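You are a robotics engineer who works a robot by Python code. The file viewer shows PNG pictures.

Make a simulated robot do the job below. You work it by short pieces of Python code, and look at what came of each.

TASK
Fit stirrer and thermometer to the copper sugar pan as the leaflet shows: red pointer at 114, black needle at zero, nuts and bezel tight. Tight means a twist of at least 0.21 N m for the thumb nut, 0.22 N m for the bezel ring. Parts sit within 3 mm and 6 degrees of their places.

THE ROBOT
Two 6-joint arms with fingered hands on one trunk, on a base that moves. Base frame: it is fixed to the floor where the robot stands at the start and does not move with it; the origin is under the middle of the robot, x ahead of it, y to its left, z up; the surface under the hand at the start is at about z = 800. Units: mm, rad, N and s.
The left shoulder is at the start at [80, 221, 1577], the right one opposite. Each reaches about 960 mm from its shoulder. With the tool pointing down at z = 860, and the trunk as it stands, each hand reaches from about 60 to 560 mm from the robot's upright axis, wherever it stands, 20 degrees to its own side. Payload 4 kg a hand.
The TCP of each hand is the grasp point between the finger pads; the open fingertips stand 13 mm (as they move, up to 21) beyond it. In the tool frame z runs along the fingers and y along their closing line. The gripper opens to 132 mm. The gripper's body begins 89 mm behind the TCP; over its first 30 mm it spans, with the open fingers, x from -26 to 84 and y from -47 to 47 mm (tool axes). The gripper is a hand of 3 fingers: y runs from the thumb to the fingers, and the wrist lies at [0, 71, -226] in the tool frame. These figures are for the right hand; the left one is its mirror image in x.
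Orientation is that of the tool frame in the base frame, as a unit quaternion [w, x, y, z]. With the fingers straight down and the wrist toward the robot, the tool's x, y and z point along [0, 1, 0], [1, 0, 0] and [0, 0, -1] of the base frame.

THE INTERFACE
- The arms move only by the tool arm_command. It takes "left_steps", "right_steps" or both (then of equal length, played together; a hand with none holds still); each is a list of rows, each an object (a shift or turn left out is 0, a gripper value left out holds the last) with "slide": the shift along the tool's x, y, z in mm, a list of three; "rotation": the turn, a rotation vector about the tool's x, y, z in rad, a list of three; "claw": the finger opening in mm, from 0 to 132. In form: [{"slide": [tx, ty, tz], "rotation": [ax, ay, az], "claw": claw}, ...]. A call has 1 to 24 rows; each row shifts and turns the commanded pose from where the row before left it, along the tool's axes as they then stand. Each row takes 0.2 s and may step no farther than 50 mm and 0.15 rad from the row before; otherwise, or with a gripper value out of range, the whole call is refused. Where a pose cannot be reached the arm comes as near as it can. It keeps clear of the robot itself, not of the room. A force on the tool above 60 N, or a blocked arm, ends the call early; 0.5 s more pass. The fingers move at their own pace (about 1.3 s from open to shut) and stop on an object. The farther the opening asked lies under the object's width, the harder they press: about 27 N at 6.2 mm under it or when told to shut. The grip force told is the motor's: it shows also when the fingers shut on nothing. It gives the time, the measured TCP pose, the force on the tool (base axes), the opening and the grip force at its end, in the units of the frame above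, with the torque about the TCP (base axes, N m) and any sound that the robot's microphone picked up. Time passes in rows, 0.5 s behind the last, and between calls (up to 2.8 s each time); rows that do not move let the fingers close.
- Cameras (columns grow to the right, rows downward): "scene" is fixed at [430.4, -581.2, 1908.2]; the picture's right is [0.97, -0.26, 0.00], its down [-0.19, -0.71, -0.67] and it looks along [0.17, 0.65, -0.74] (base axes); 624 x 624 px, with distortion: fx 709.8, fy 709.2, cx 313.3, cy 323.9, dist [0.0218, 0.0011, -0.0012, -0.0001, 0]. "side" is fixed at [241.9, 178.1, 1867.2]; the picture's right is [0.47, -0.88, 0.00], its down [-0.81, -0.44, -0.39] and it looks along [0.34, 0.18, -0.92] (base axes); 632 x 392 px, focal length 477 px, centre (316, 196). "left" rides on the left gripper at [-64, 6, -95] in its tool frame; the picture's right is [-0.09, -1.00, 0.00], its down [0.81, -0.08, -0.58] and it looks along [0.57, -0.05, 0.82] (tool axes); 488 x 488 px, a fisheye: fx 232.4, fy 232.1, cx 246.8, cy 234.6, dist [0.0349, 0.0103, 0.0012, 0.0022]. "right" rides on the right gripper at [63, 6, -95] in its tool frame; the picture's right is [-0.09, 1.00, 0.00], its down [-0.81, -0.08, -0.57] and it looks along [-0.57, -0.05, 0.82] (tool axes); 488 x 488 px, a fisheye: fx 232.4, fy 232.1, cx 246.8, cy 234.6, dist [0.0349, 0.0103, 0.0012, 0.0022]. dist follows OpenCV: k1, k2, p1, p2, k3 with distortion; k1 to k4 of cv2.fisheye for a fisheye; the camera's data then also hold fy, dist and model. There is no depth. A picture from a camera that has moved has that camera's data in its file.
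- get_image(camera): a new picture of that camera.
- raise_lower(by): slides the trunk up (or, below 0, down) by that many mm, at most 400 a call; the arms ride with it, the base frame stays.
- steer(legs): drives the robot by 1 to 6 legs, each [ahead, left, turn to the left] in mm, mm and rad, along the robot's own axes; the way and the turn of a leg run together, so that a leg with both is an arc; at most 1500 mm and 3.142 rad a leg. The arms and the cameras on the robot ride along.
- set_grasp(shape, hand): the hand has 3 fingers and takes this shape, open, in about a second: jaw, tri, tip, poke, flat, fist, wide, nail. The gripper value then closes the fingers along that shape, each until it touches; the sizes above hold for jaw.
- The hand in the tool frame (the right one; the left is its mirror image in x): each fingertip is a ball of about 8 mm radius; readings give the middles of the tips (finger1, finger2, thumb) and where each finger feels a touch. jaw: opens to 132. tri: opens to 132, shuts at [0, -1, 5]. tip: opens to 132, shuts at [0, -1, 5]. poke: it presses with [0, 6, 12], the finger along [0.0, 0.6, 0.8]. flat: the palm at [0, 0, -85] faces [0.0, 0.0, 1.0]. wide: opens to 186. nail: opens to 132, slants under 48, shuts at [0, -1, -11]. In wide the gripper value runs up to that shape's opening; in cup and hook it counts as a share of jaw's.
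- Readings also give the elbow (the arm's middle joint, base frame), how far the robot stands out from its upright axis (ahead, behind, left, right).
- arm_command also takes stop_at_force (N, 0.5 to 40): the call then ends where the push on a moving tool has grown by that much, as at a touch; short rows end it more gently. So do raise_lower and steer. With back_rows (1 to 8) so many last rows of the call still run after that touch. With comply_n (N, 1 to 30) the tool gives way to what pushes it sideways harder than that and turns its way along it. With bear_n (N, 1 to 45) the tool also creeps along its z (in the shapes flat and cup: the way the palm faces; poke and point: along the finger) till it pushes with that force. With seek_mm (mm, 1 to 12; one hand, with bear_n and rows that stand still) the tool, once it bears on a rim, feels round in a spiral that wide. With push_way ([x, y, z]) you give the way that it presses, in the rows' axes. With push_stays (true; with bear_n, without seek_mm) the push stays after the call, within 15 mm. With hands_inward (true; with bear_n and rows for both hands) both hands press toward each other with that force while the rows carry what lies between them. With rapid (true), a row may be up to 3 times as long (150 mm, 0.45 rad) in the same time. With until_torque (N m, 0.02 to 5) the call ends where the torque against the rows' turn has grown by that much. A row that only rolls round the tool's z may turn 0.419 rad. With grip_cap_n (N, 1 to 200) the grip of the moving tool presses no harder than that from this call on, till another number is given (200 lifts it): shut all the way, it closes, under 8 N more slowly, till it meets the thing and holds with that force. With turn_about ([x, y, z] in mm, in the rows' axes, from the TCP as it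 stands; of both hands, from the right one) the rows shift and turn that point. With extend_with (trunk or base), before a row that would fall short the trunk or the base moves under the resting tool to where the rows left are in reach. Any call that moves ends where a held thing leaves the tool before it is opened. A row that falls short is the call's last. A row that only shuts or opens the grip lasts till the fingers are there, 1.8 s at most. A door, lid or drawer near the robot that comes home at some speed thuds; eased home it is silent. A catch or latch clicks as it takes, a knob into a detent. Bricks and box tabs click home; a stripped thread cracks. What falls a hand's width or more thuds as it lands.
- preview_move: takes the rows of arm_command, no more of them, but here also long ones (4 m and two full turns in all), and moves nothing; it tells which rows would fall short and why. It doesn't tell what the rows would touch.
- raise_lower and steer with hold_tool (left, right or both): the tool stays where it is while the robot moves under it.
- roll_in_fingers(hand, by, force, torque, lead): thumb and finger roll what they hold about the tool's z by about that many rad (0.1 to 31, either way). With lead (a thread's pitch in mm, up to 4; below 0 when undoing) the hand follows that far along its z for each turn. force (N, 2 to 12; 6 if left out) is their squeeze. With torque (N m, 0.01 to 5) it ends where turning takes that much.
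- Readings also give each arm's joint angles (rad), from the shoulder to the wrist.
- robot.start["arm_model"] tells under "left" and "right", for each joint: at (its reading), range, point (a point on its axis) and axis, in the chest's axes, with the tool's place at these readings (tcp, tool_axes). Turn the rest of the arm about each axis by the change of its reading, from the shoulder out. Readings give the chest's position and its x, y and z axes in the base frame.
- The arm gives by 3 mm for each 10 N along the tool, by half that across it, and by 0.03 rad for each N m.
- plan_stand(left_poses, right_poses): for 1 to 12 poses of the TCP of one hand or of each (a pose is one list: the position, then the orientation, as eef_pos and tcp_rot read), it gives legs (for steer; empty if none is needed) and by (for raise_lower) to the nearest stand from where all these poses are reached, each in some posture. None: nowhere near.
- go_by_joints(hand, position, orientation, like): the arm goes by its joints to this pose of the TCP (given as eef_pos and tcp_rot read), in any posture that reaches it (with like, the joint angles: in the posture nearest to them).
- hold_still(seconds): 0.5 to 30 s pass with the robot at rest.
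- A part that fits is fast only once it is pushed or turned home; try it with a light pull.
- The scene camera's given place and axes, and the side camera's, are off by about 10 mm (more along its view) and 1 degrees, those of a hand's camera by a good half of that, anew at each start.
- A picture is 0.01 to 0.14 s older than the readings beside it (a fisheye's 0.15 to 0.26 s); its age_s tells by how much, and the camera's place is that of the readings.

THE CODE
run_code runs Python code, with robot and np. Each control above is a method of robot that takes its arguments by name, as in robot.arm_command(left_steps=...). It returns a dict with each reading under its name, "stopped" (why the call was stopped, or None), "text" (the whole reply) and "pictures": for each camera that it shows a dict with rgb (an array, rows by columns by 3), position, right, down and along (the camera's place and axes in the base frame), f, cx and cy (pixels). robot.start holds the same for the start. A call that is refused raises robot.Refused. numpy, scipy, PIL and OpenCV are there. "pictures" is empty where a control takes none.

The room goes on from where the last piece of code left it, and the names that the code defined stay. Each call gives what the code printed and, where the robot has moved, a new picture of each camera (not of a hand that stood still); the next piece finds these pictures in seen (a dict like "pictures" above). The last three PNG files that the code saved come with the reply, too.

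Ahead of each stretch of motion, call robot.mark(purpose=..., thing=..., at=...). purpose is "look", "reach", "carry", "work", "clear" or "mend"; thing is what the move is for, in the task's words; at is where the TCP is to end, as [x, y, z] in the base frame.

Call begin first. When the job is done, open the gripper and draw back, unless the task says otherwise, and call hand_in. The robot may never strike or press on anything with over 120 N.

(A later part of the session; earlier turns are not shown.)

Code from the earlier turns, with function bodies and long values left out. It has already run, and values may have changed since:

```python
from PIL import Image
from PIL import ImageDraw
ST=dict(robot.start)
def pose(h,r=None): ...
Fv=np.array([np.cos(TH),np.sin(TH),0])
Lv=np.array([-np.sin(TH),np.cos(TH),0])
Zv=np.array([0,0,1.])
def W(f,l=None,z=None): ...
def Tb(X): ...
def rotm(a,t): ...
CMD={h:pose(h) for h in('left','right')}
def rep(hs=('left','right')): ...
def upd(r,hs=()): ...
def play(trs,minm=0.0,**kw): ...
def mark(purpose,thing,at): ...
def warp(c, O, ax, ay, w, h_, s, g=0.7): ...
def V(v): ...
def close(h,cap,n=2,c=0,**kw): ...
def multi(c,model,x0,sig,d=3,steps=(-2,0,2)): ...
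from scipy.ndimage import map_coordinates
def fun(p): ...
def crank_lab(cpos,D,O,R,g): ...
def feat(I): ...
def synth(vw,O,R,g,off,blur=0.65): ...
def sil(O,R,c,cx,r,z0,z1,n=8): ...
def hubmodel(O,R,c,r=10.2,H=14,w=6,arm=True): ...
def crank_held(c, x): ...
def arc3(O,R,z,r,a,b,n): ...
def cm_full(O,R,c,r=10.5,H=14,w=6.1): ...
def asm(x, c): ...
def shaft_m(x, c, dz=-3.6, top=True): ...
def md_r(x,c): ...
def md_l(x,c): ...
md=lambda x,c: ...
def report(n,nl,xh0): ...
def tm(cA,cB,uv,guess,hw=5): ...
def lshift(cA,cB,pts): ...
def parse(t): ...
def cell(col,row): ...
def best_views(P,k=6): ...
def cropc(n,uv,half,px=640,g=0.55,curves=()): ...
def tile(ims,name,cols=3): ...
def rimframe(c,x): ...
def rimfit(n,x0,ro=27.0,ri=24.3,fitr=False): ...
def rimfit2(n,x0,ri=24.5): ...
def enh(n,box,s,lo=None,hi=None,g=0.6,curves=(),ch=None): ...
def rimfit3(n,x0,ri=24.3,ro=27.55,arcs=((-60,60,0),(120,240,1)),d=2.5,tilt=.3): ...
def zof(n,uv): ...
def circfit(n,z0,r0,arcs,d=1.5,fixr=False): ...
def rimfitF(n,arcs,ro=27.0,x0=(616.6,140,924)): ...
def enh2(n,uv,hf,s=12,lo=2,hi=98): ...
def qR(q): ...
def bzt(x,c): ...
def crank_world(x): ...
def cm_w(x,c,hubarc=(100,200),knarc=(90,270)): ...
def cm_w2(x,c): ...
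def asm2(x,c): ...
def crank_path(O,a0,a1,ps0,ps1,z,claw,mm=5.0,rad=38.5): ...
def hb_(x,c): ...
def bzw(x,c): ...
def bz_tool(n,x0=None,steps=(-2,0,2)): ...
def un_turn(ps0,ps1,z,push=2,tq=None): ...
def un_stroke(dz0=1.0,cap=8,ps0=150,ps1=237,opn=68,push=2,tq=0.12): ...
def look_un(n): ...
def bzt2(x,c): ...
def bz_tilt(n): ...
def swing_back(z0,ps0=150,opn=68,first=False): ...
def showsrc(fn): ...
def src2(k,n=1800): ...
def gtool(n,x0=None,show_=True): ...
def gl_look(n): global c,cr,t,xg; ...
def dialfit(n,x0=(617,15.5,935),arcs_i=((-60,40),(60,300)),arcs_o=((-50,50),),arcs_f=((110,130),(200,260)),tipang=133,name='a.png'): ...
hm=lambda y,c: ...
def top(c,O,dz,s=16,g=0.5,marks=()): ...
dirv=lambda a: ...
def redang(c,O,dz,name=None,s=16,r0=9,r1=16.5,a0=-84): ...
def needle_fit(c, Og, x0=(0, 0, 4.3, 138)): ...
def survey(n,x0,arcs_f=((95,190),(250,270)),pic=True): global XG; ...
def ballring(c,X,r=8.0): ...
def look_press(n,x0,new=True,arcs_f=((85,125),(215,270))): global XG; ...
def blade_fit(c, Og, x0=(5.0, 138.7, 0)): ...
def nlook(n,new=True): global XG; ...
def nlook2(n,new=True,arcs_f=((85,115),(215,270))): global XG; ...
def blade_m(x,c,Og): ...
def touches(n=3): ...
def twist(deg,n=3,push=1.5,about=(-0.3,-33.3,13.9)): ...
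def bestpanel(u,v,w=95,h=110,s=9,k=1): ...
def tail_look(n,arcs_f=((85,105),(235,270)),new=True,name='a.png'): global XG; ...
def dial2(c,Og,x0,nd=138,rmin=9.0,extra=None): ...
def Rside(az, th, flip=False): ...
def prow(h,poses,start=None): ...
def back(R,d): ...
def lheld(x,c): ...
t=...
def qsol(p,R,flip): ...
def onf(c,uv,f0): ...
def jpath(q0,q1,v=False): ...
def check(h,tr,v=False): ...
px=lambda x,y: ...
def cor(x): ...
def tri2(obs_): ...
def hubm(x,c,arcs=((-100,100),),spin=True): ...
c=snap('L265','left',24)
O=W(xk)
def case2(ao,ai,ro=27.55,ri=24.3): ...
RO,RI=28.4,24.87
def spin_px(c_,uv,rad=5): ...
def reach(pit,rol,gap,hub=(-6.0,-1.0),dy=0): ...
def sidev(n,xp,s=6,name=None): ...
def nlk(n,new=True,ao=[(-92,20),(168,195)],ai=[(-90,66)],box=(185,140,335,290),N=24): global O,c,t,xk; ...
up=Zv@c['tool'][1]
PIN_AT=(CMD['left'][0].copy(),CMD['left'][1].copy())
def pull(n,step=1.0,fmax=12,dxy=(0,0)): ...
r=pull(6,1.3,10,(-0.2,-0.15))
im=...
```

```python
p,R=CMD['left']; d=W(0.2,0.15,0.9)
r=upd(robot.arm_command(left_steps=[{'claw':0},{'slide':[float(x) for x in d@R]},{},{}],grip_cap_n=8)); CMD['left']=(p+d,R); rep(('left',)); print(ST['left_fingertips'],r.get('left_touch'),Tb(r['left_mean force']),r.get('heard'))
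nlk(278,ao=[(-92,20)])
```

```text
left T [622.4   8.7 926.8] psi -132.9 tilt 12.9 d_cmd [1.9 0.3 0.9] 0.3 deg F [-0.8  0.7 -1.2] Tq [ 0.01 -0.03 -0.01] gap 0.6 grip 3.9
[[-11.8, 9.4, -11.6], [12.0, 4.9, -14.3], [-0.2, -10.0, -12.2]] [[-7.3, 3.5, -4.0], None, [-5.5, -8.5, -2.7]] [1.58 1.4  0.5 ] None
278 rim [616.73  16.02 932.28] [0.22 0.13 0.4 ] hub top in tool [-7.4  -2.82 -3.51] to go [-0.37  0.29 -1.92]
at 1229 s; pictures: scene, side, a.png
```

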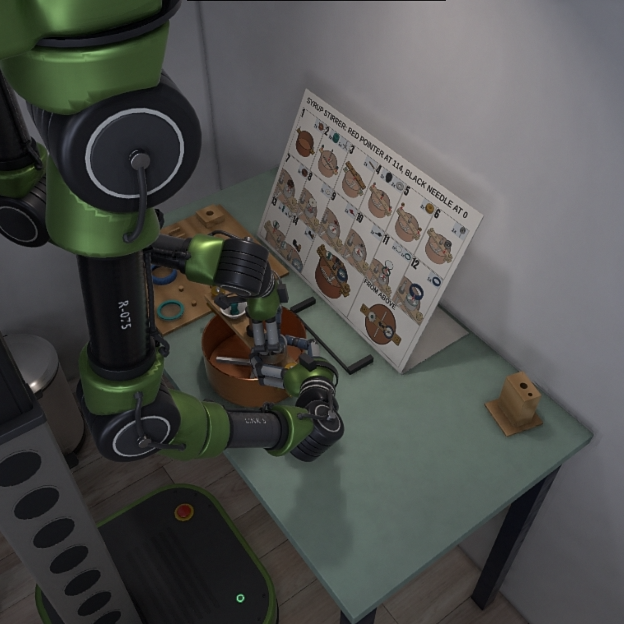

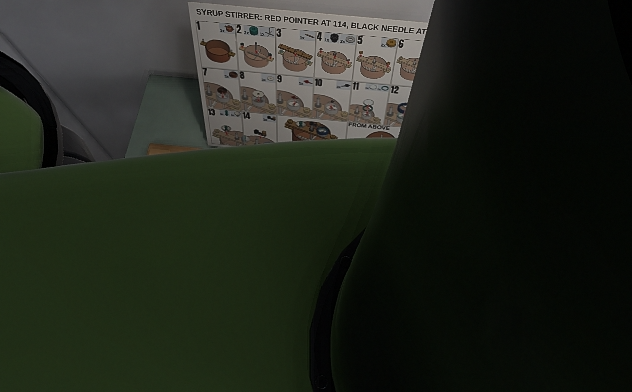

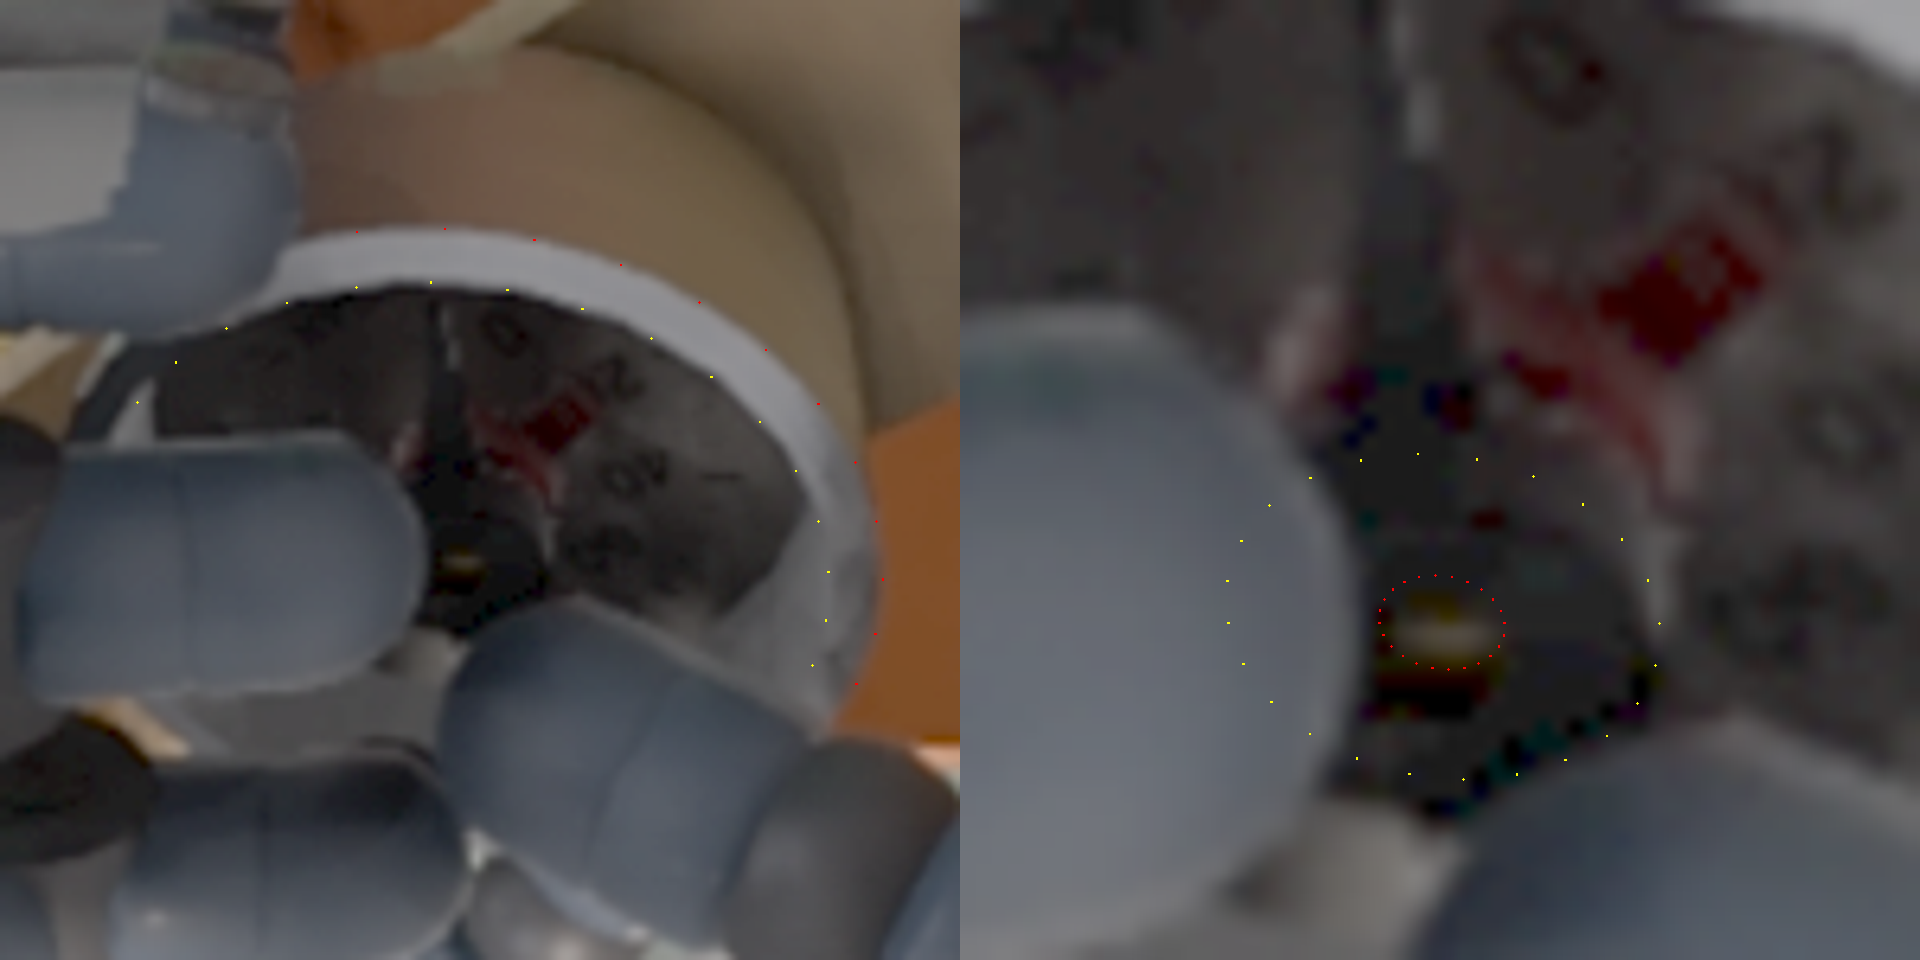

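```python
p,R=CMD['right']
r=play({'right':[(p+Zv*0.6,R,54),(p+Zv*1.0,R,70),(p+Zv*1.0,R,88),(p+Zv*1.0,R,88)]}); rep(('left',)); print(ST['left_fingertips'],r.get('left_touch'),r.get('right_touch'))
nlk(279,ao=[(-92,60)])
def bladeang(n,Orim,lift=0,x0=149,show_=True):
    c_=V(n); dz=7.7+0.5-lift; s=16
    f=warp(c_,Orim-Zv*dz,-Lv,Fv,52,52,s,None).mean(2); out=[]
    for r_ in np.arange(10,18.1,0.5):
        ts=np.arange(-3.5,3.51,0.05); P=r_*dirv(x0)[None]+ts[:,None]*dirv(x0+90)[None]
        v=map_coordinates(f,[(26-P[:,0])*s-.5,(26-P[:,1])*s-.5],order=1); out.append(v)
    return np.array(out)
tile([top(c,O,8.0-2,g=0.4,marks=(133,149.6)),top(c,O,15.8,g=0.4,marks=(133,95,57))],'b.png',2)
```

```text
right T [619.4  11.1 919.4] psi 179.9 tilt 74.9 d_cmd [ 0.8 -0.9 -0.4] 0.1 deg F [ 0.4 -0.3 -0.6] Tq [-0.01 -0.01  0.  ] gap 85.7 grip 0.1
left T [622.6   8.2 927. ] psi -132.9 tilt 12.9 d_cmd [ 2.2 -0.2  1.1] 0.3 deg F [0.  0.6 0.2] Tq [0.01 0.01 0.  ] gap 1.0 grip 3.8
[[-11.8, 9.4, -11.6], [12.0, 6.0, -12.3], [-0.2, -10.0, -12.2]] [[-7.6, 2.7, -3.5], None, [-6.1, -7.7, -2.3]] None
279 rim [617.11  16.28 931.79] [0.15 0.11 0.32] hub top in tool [-7.37 -3.34 -3.07] to go [ 0.01  0.55 -2.41]
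at 1231 s; pictures: scene, right, side, a.png, b.png
```

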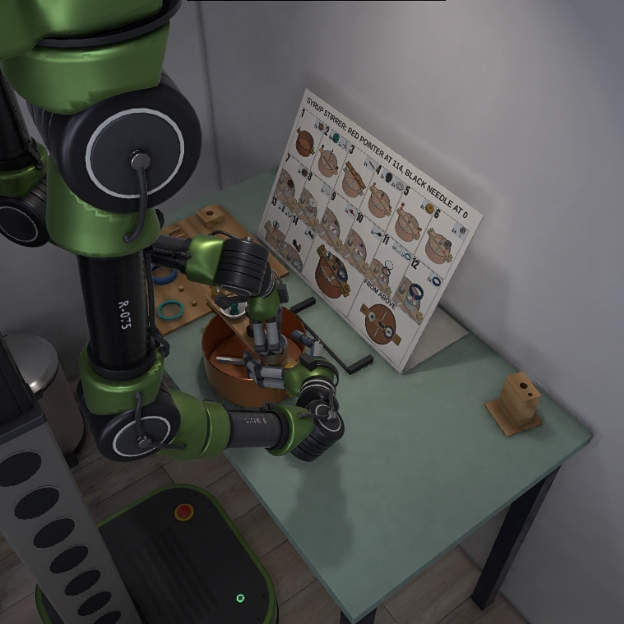

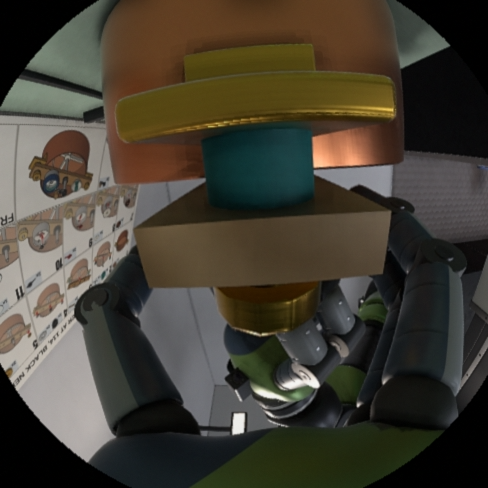

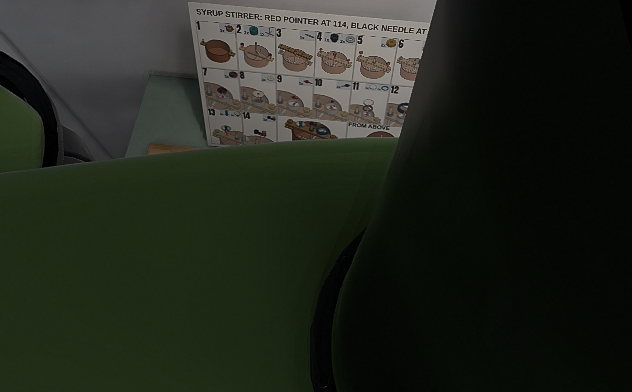

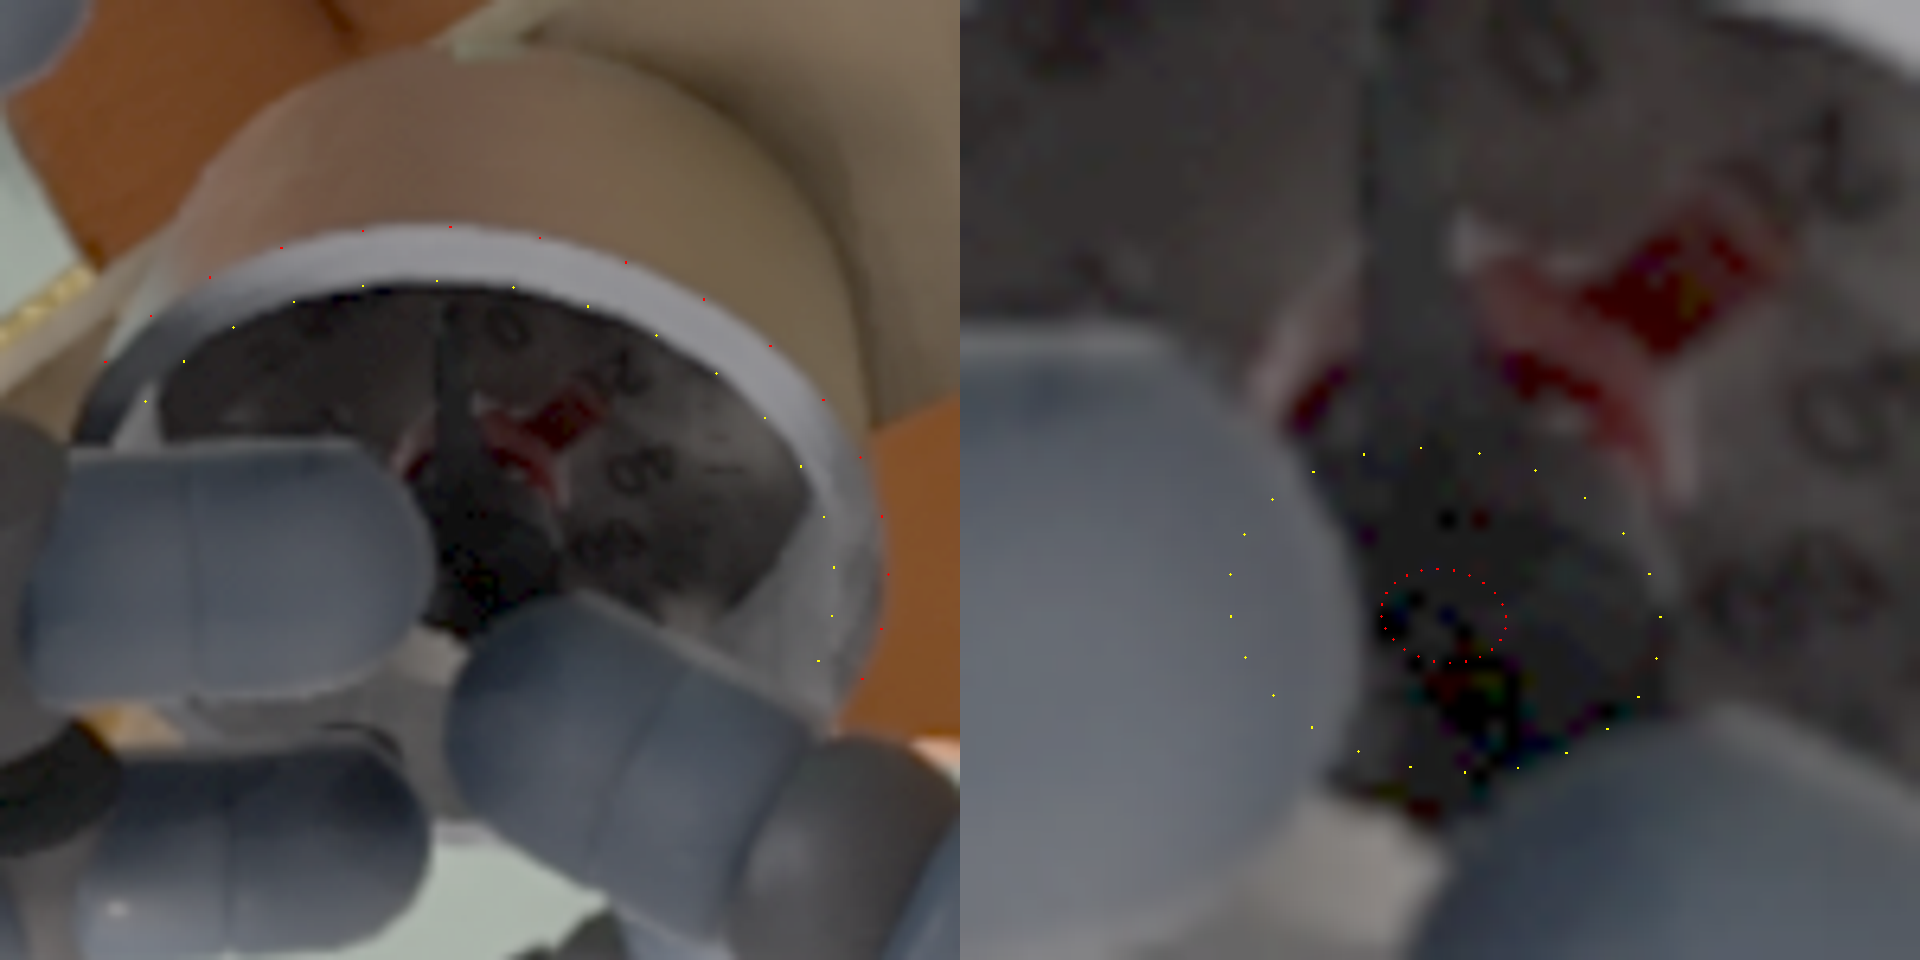

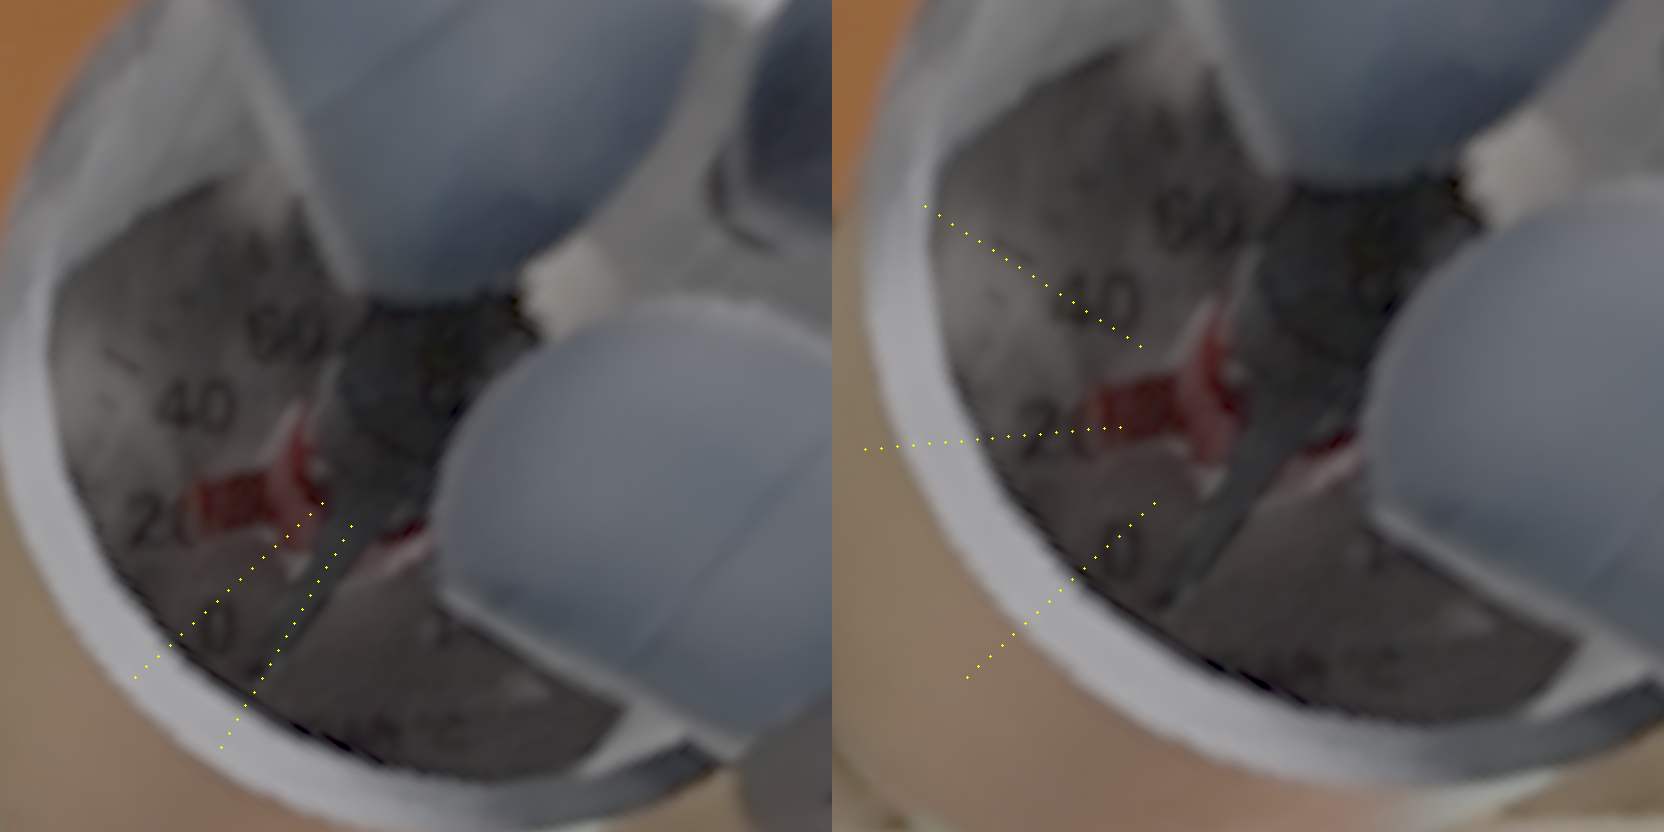

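```python
def turn_needle(deg,d=(0,0,0),rate=2.0):
    p,R=CMD['left']; piv=p+R@(t+[0.5,0.7,0]); n=max(2,int(np.ceil(abs(deg)/rate))); tr=[]
    for k in range(1,n+1):
        s=k/n; Q=rotm(Zv,np.radians(deg*s)); tr.append((piv+Q@(p-piv)+W(d)*s,Q@R,0))
    r=play({'left':tr+[tr[-1]]*2}); print(ST['left_fingertips'],r.get('left_touch'),r.get('left_mean force') and Tb(r['left_mean force']),r.get('heard')); return r
def ntop(lift,marks=(133,141,149.6)):
    tile([top(c,O,8.0-lift,g=0.4,marks=marks),top(c,O,15.8,g=0.4,marks=(133,95,57))],'b.png',2)
mark('mend','black needle',CMD['left'][0])
r=turn_needle(-7.5,(0,0,-0.7))
nlk(280,ao=[(-92,60)]); ntop(2)
```

```text
left T [621.9   8.3 926.3] psi -140.3 tilt 13.1 d_cmd [2.4 0.3 1.1] 0.4 deg F [-1.  -0.3  1.4] Tq [ 0.02 -0.02  0.01] gap 0.9 grip 3.5
[[-11.8, 9.4, -11.6], [12.0, 6.0, -12.3], [-0.2, -10.0, -12.2]] [[-6.5, 4.1, -3.9], None, [-5.0, -7.7, -1.8]] [-0.01 -0.42  0.77] None
280 rim [617.03  15.86 931.81] [0.15 0.13 0.33] hub top in tool [-7.07 -2.84 -3.69] to go [-0.11  0.15 -1.68]
at 1233 s; pictures: scene, left, side, a.png, b.png
```

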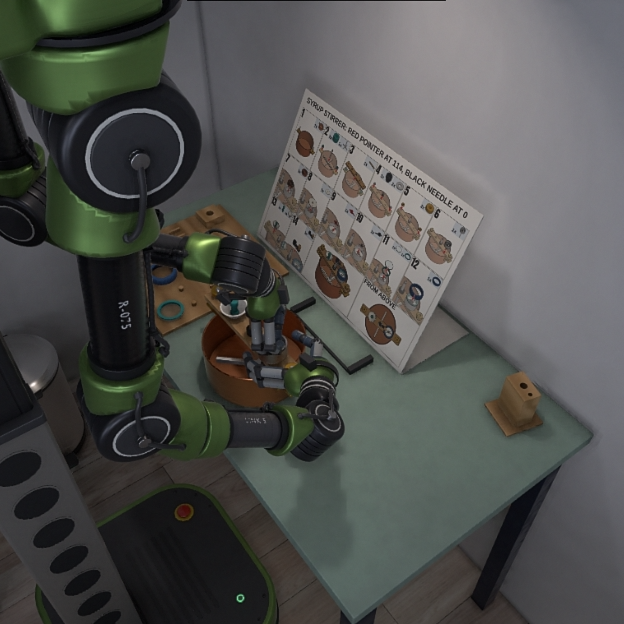

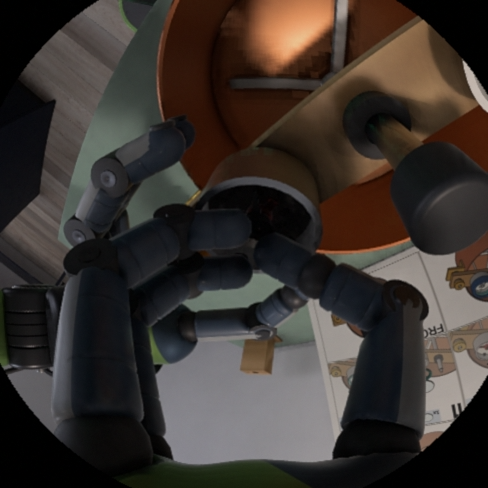

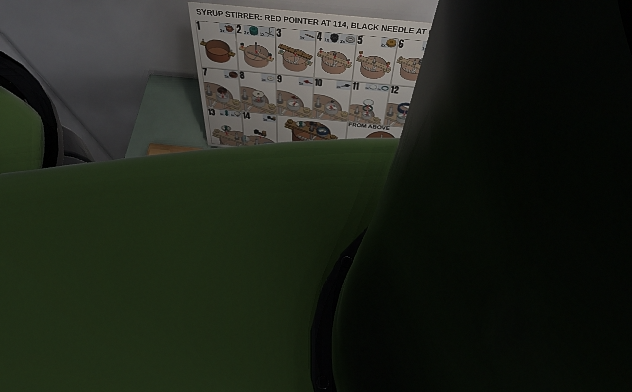

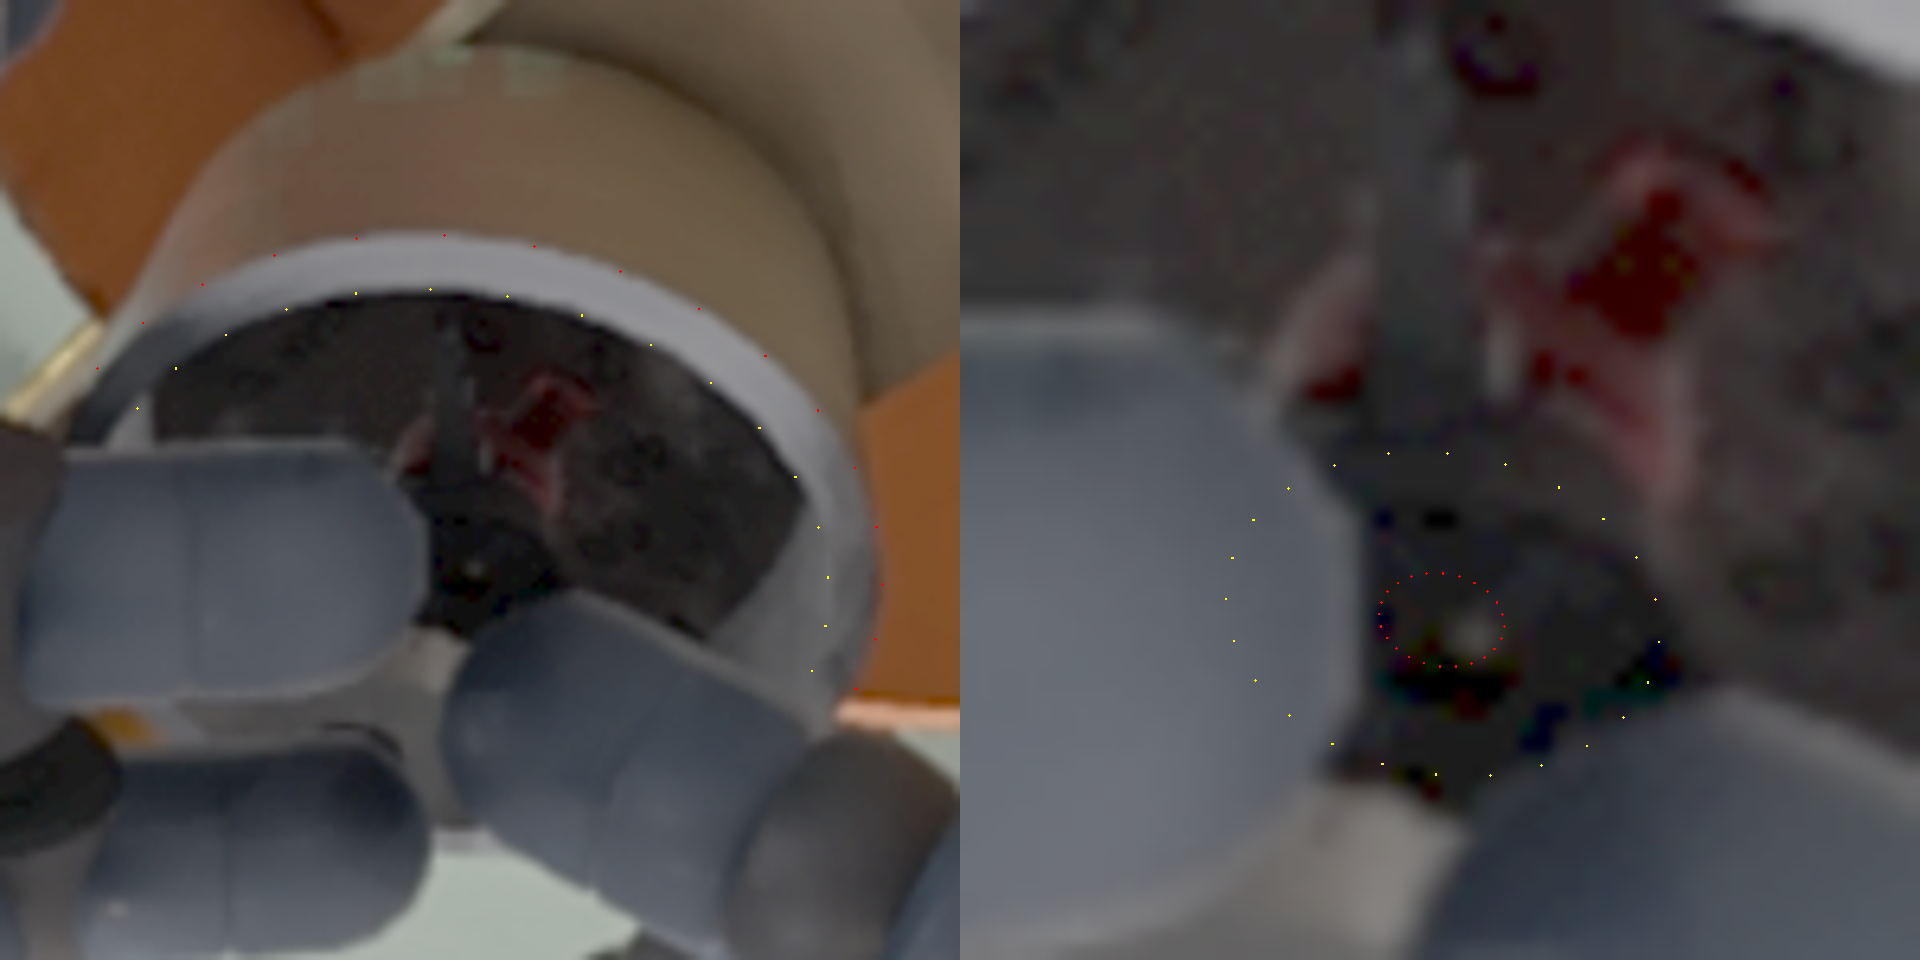

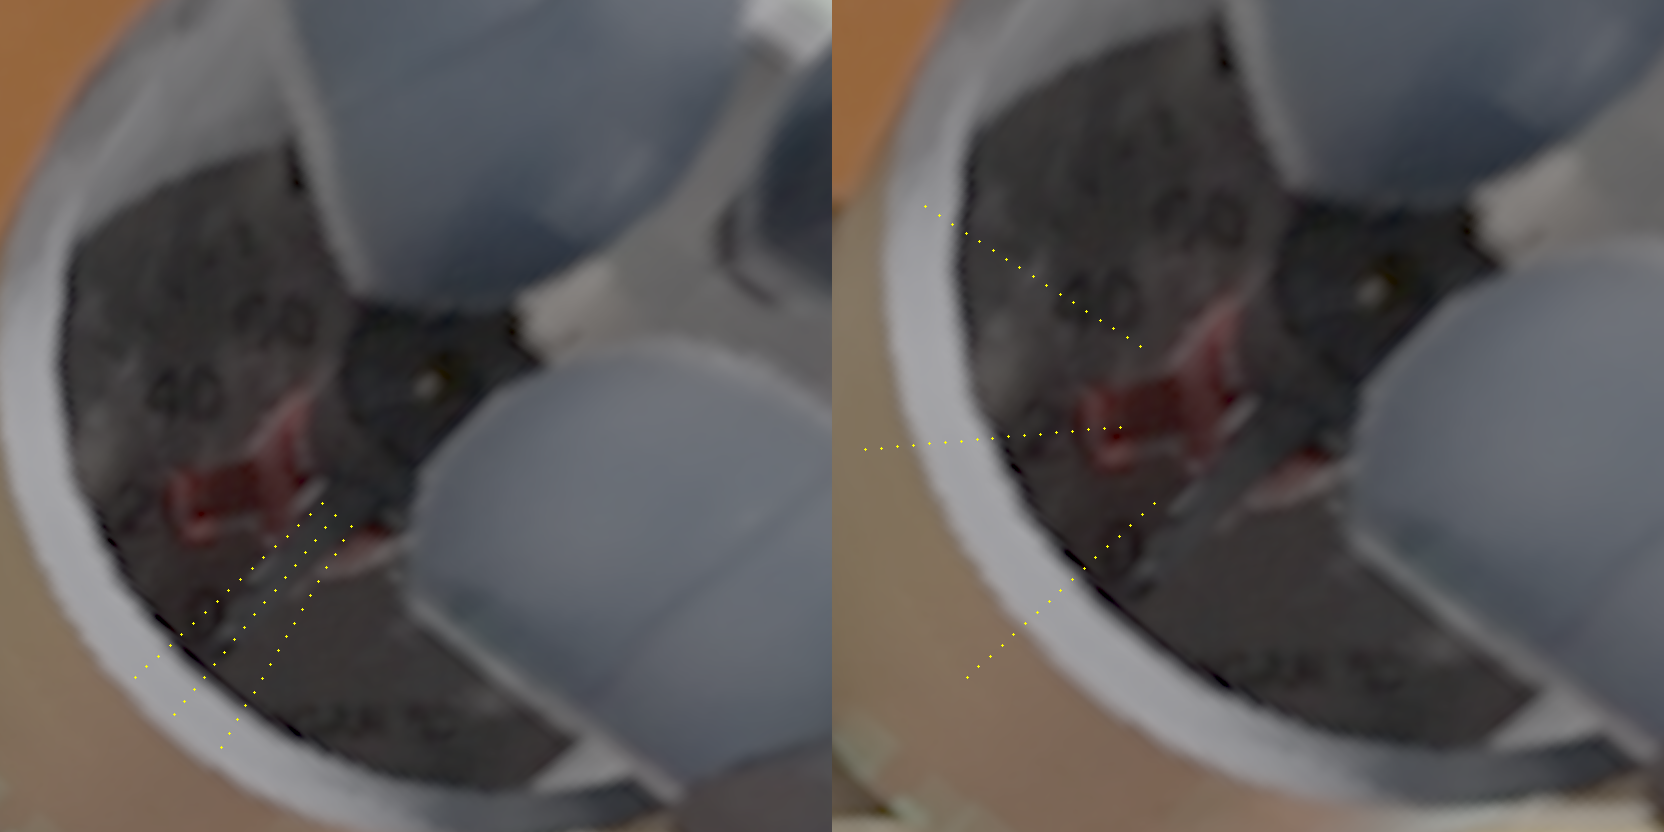

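```python
r=turn_needle(-7.3,(0,-0.1,0.0))
nlk(281,ao=[(-92,60)],N=48); 
def ntop2(n,Orim,lift,marks=(133,)):
    c_=V(n); ims=[]
    for dz,mk in ((8.0-lift,marks),(15.8,(133,95,57))):
        f=warp(c_,Orim-Zv*dz,-Lv,Fv,52,52,18,None); a=np.clip((np.clip(f,0,None)/45)**0.7*255,0,255).astype(np.uint8); im=Image.fromarray(a); d=ImageDraw.Draw(im)
        for an in mk:
            for r_ in np.arange(0,25,1.5):
                X,Y=(26-r_*np.sin(np.radians(an)))*18,(26-r_*np.cos(np.radians(an)))*18; d.ellipse([X-1.5,Y-1.5,X+1.5,Y+1.5],fill='yellow')
        ims.append(im)
    tile(ims,'b.png',2)
ntop2('L281',O,1.7)
```

```text
left T [621.5  10.  925.3] psi -147.3 tilt 12.8 d_cmd [2.9 2.4 0.1] 0.2 deg F [-0.2 -0.5  0.4] Tq [-0.01 -0.02  0.01] gap 0.9 grip 3.5
[[-11.8, 9.4, -11.6], [12.0, 6.0, -12.3], [-0.2, -10.0, -12.2]] [[-6.7, 3.4, -3.3], None, [-4.6, -6.9, -1.9]] [ 0.06 -1.15  1.17] None
281 rim [617.03  15.23 931.28] [0.13 0.14 0.31] hub top in tool [-6.81 -2.56 -3.06] to go [-0.19 -0.34 -2.21]
at 1234 s; pictures: scene, left, side, a.png, b.png
```

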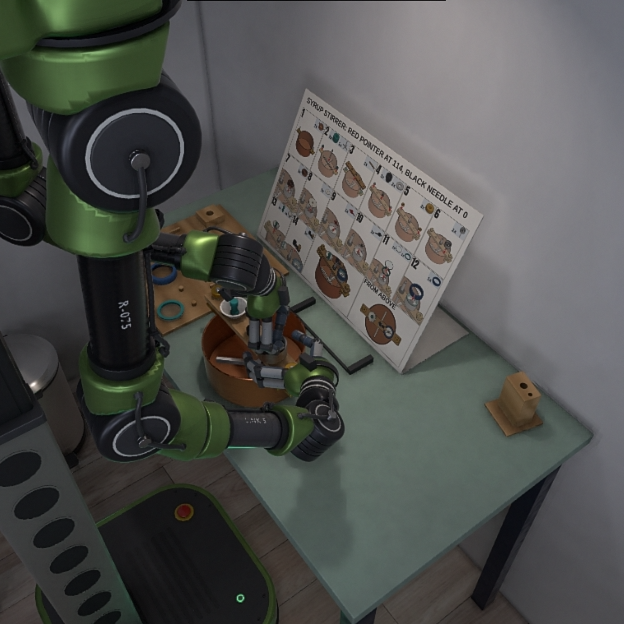

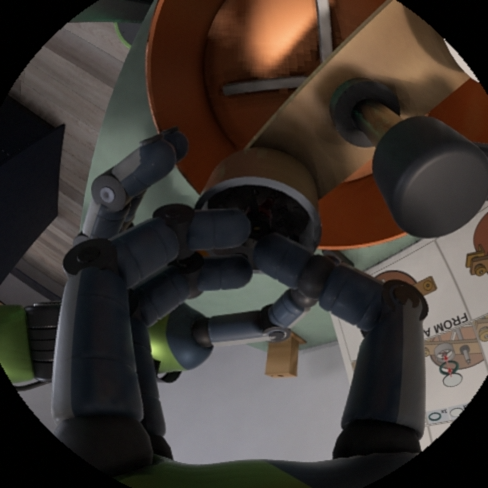

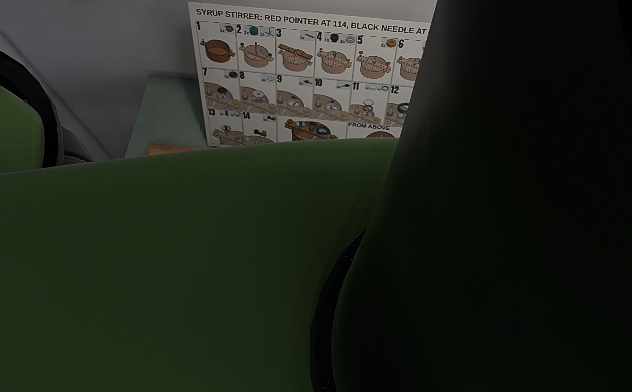

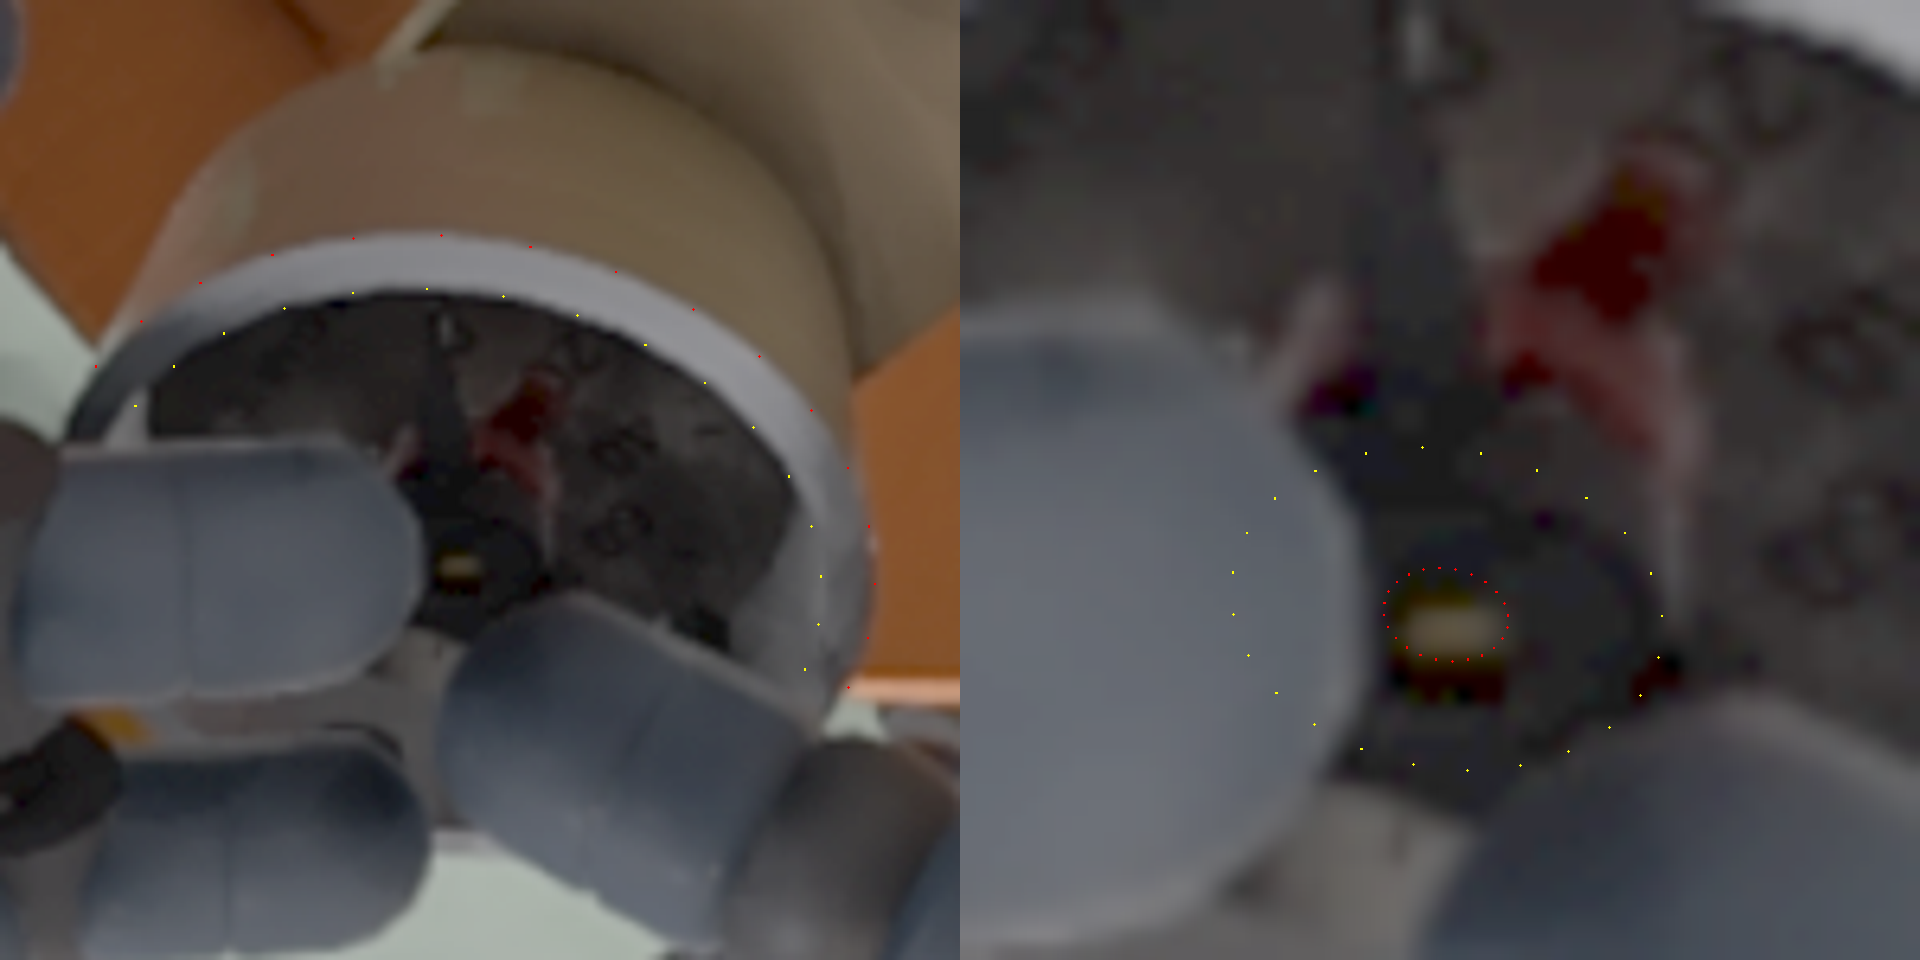

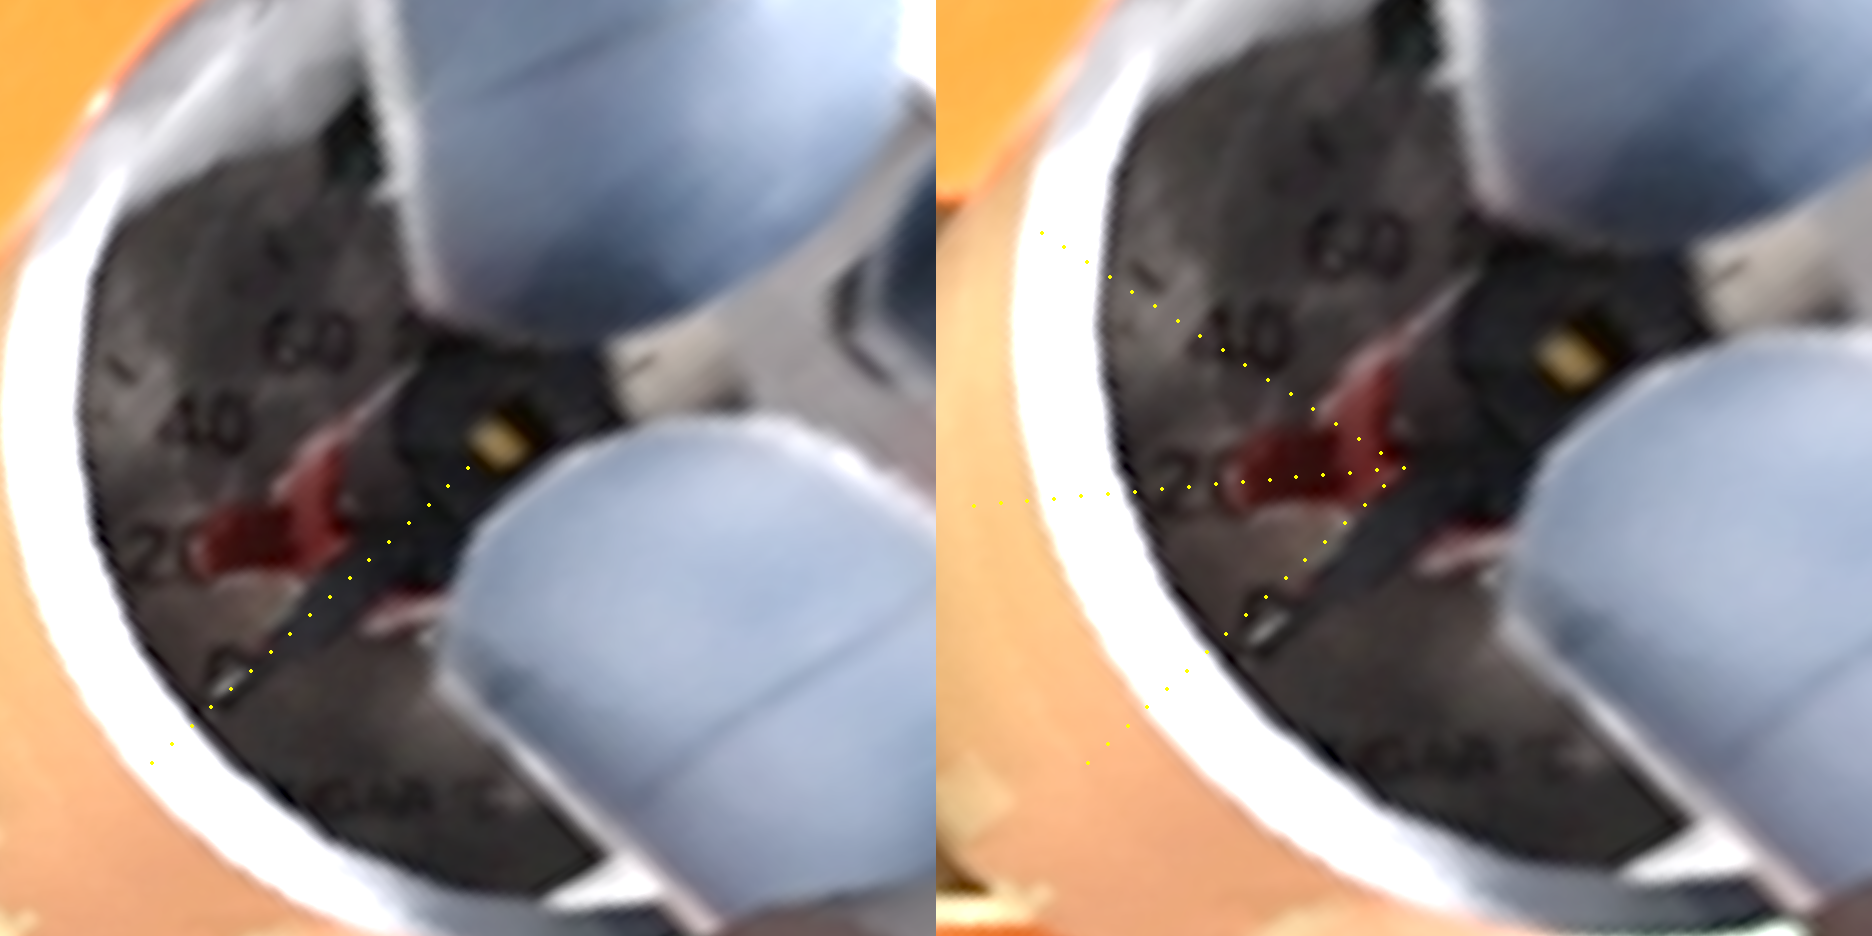

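```python
def press(n,step=0.7,fmax=8,dxy=(0,0)):
    for k in range(n):
        p,R=CMD['left']; d=W(dxy[0],dxy[1],-step) if k==0 else -Zv*step
        r=upd(robot.arm_command(left_steps=[{'slide':[float(x) for x in d@R]},{},{}])); CMD['left']=(p+d,R)
        F=Tb(r.get('left_mean force',r['left_wrist_force']))
        print('%.1f'%((CMD['left'][0]-PIN_AT[0])[2]),'z',round(pose('left')[0][2],1),'F',F.round(1),'gap',r['left_finger_gap'],r['left_grip_force'],r.get('left_touch'),r.get('heard'))
        if r.get('stopped') or r.get('heard') or F[2]>fmax: break
    return r
r=press(5,0.8,5.5,(0,-0.2))
nlk(282,ao=[(-92,60)],N=48); ntop2('L282',O,0)
```

```text
2.0 z 925.2 F [0.9 0.1 0.8] gap 0.9 3.3 [[-7.1, 4.2, -4.4], None, [-4.7, -7.3, -1.7]] None
1.2 z 925.8 F [-0.5  0.4  2.2] gap 1.0 7.9 [[-8.6, 10.3, -3.5], None, [-4.8, -7.0, -1.6]] None
0.4 z 925.7 F [0.6 0.8 2.9] gap 0.8 8.2 [[-8.3, 10.0, -4.9], None, [-4.3, -7.0, -1.1]] None
-0.4 z 925.5 F [0.  0.2 5.6] gap 1.1 8.8 [[-10.2, 12.1, -5.1], None, [-4.4, -7.2, -2.5]] None
282 rim [616.35  15.47 929.72] [0.14 0.14 0.33] hub top in tool [-7.26 -2.   -4.74] to go [-0.87  0.1  -0.58]
at 1237 s; pictures: scene, side, a.png, b.png
```

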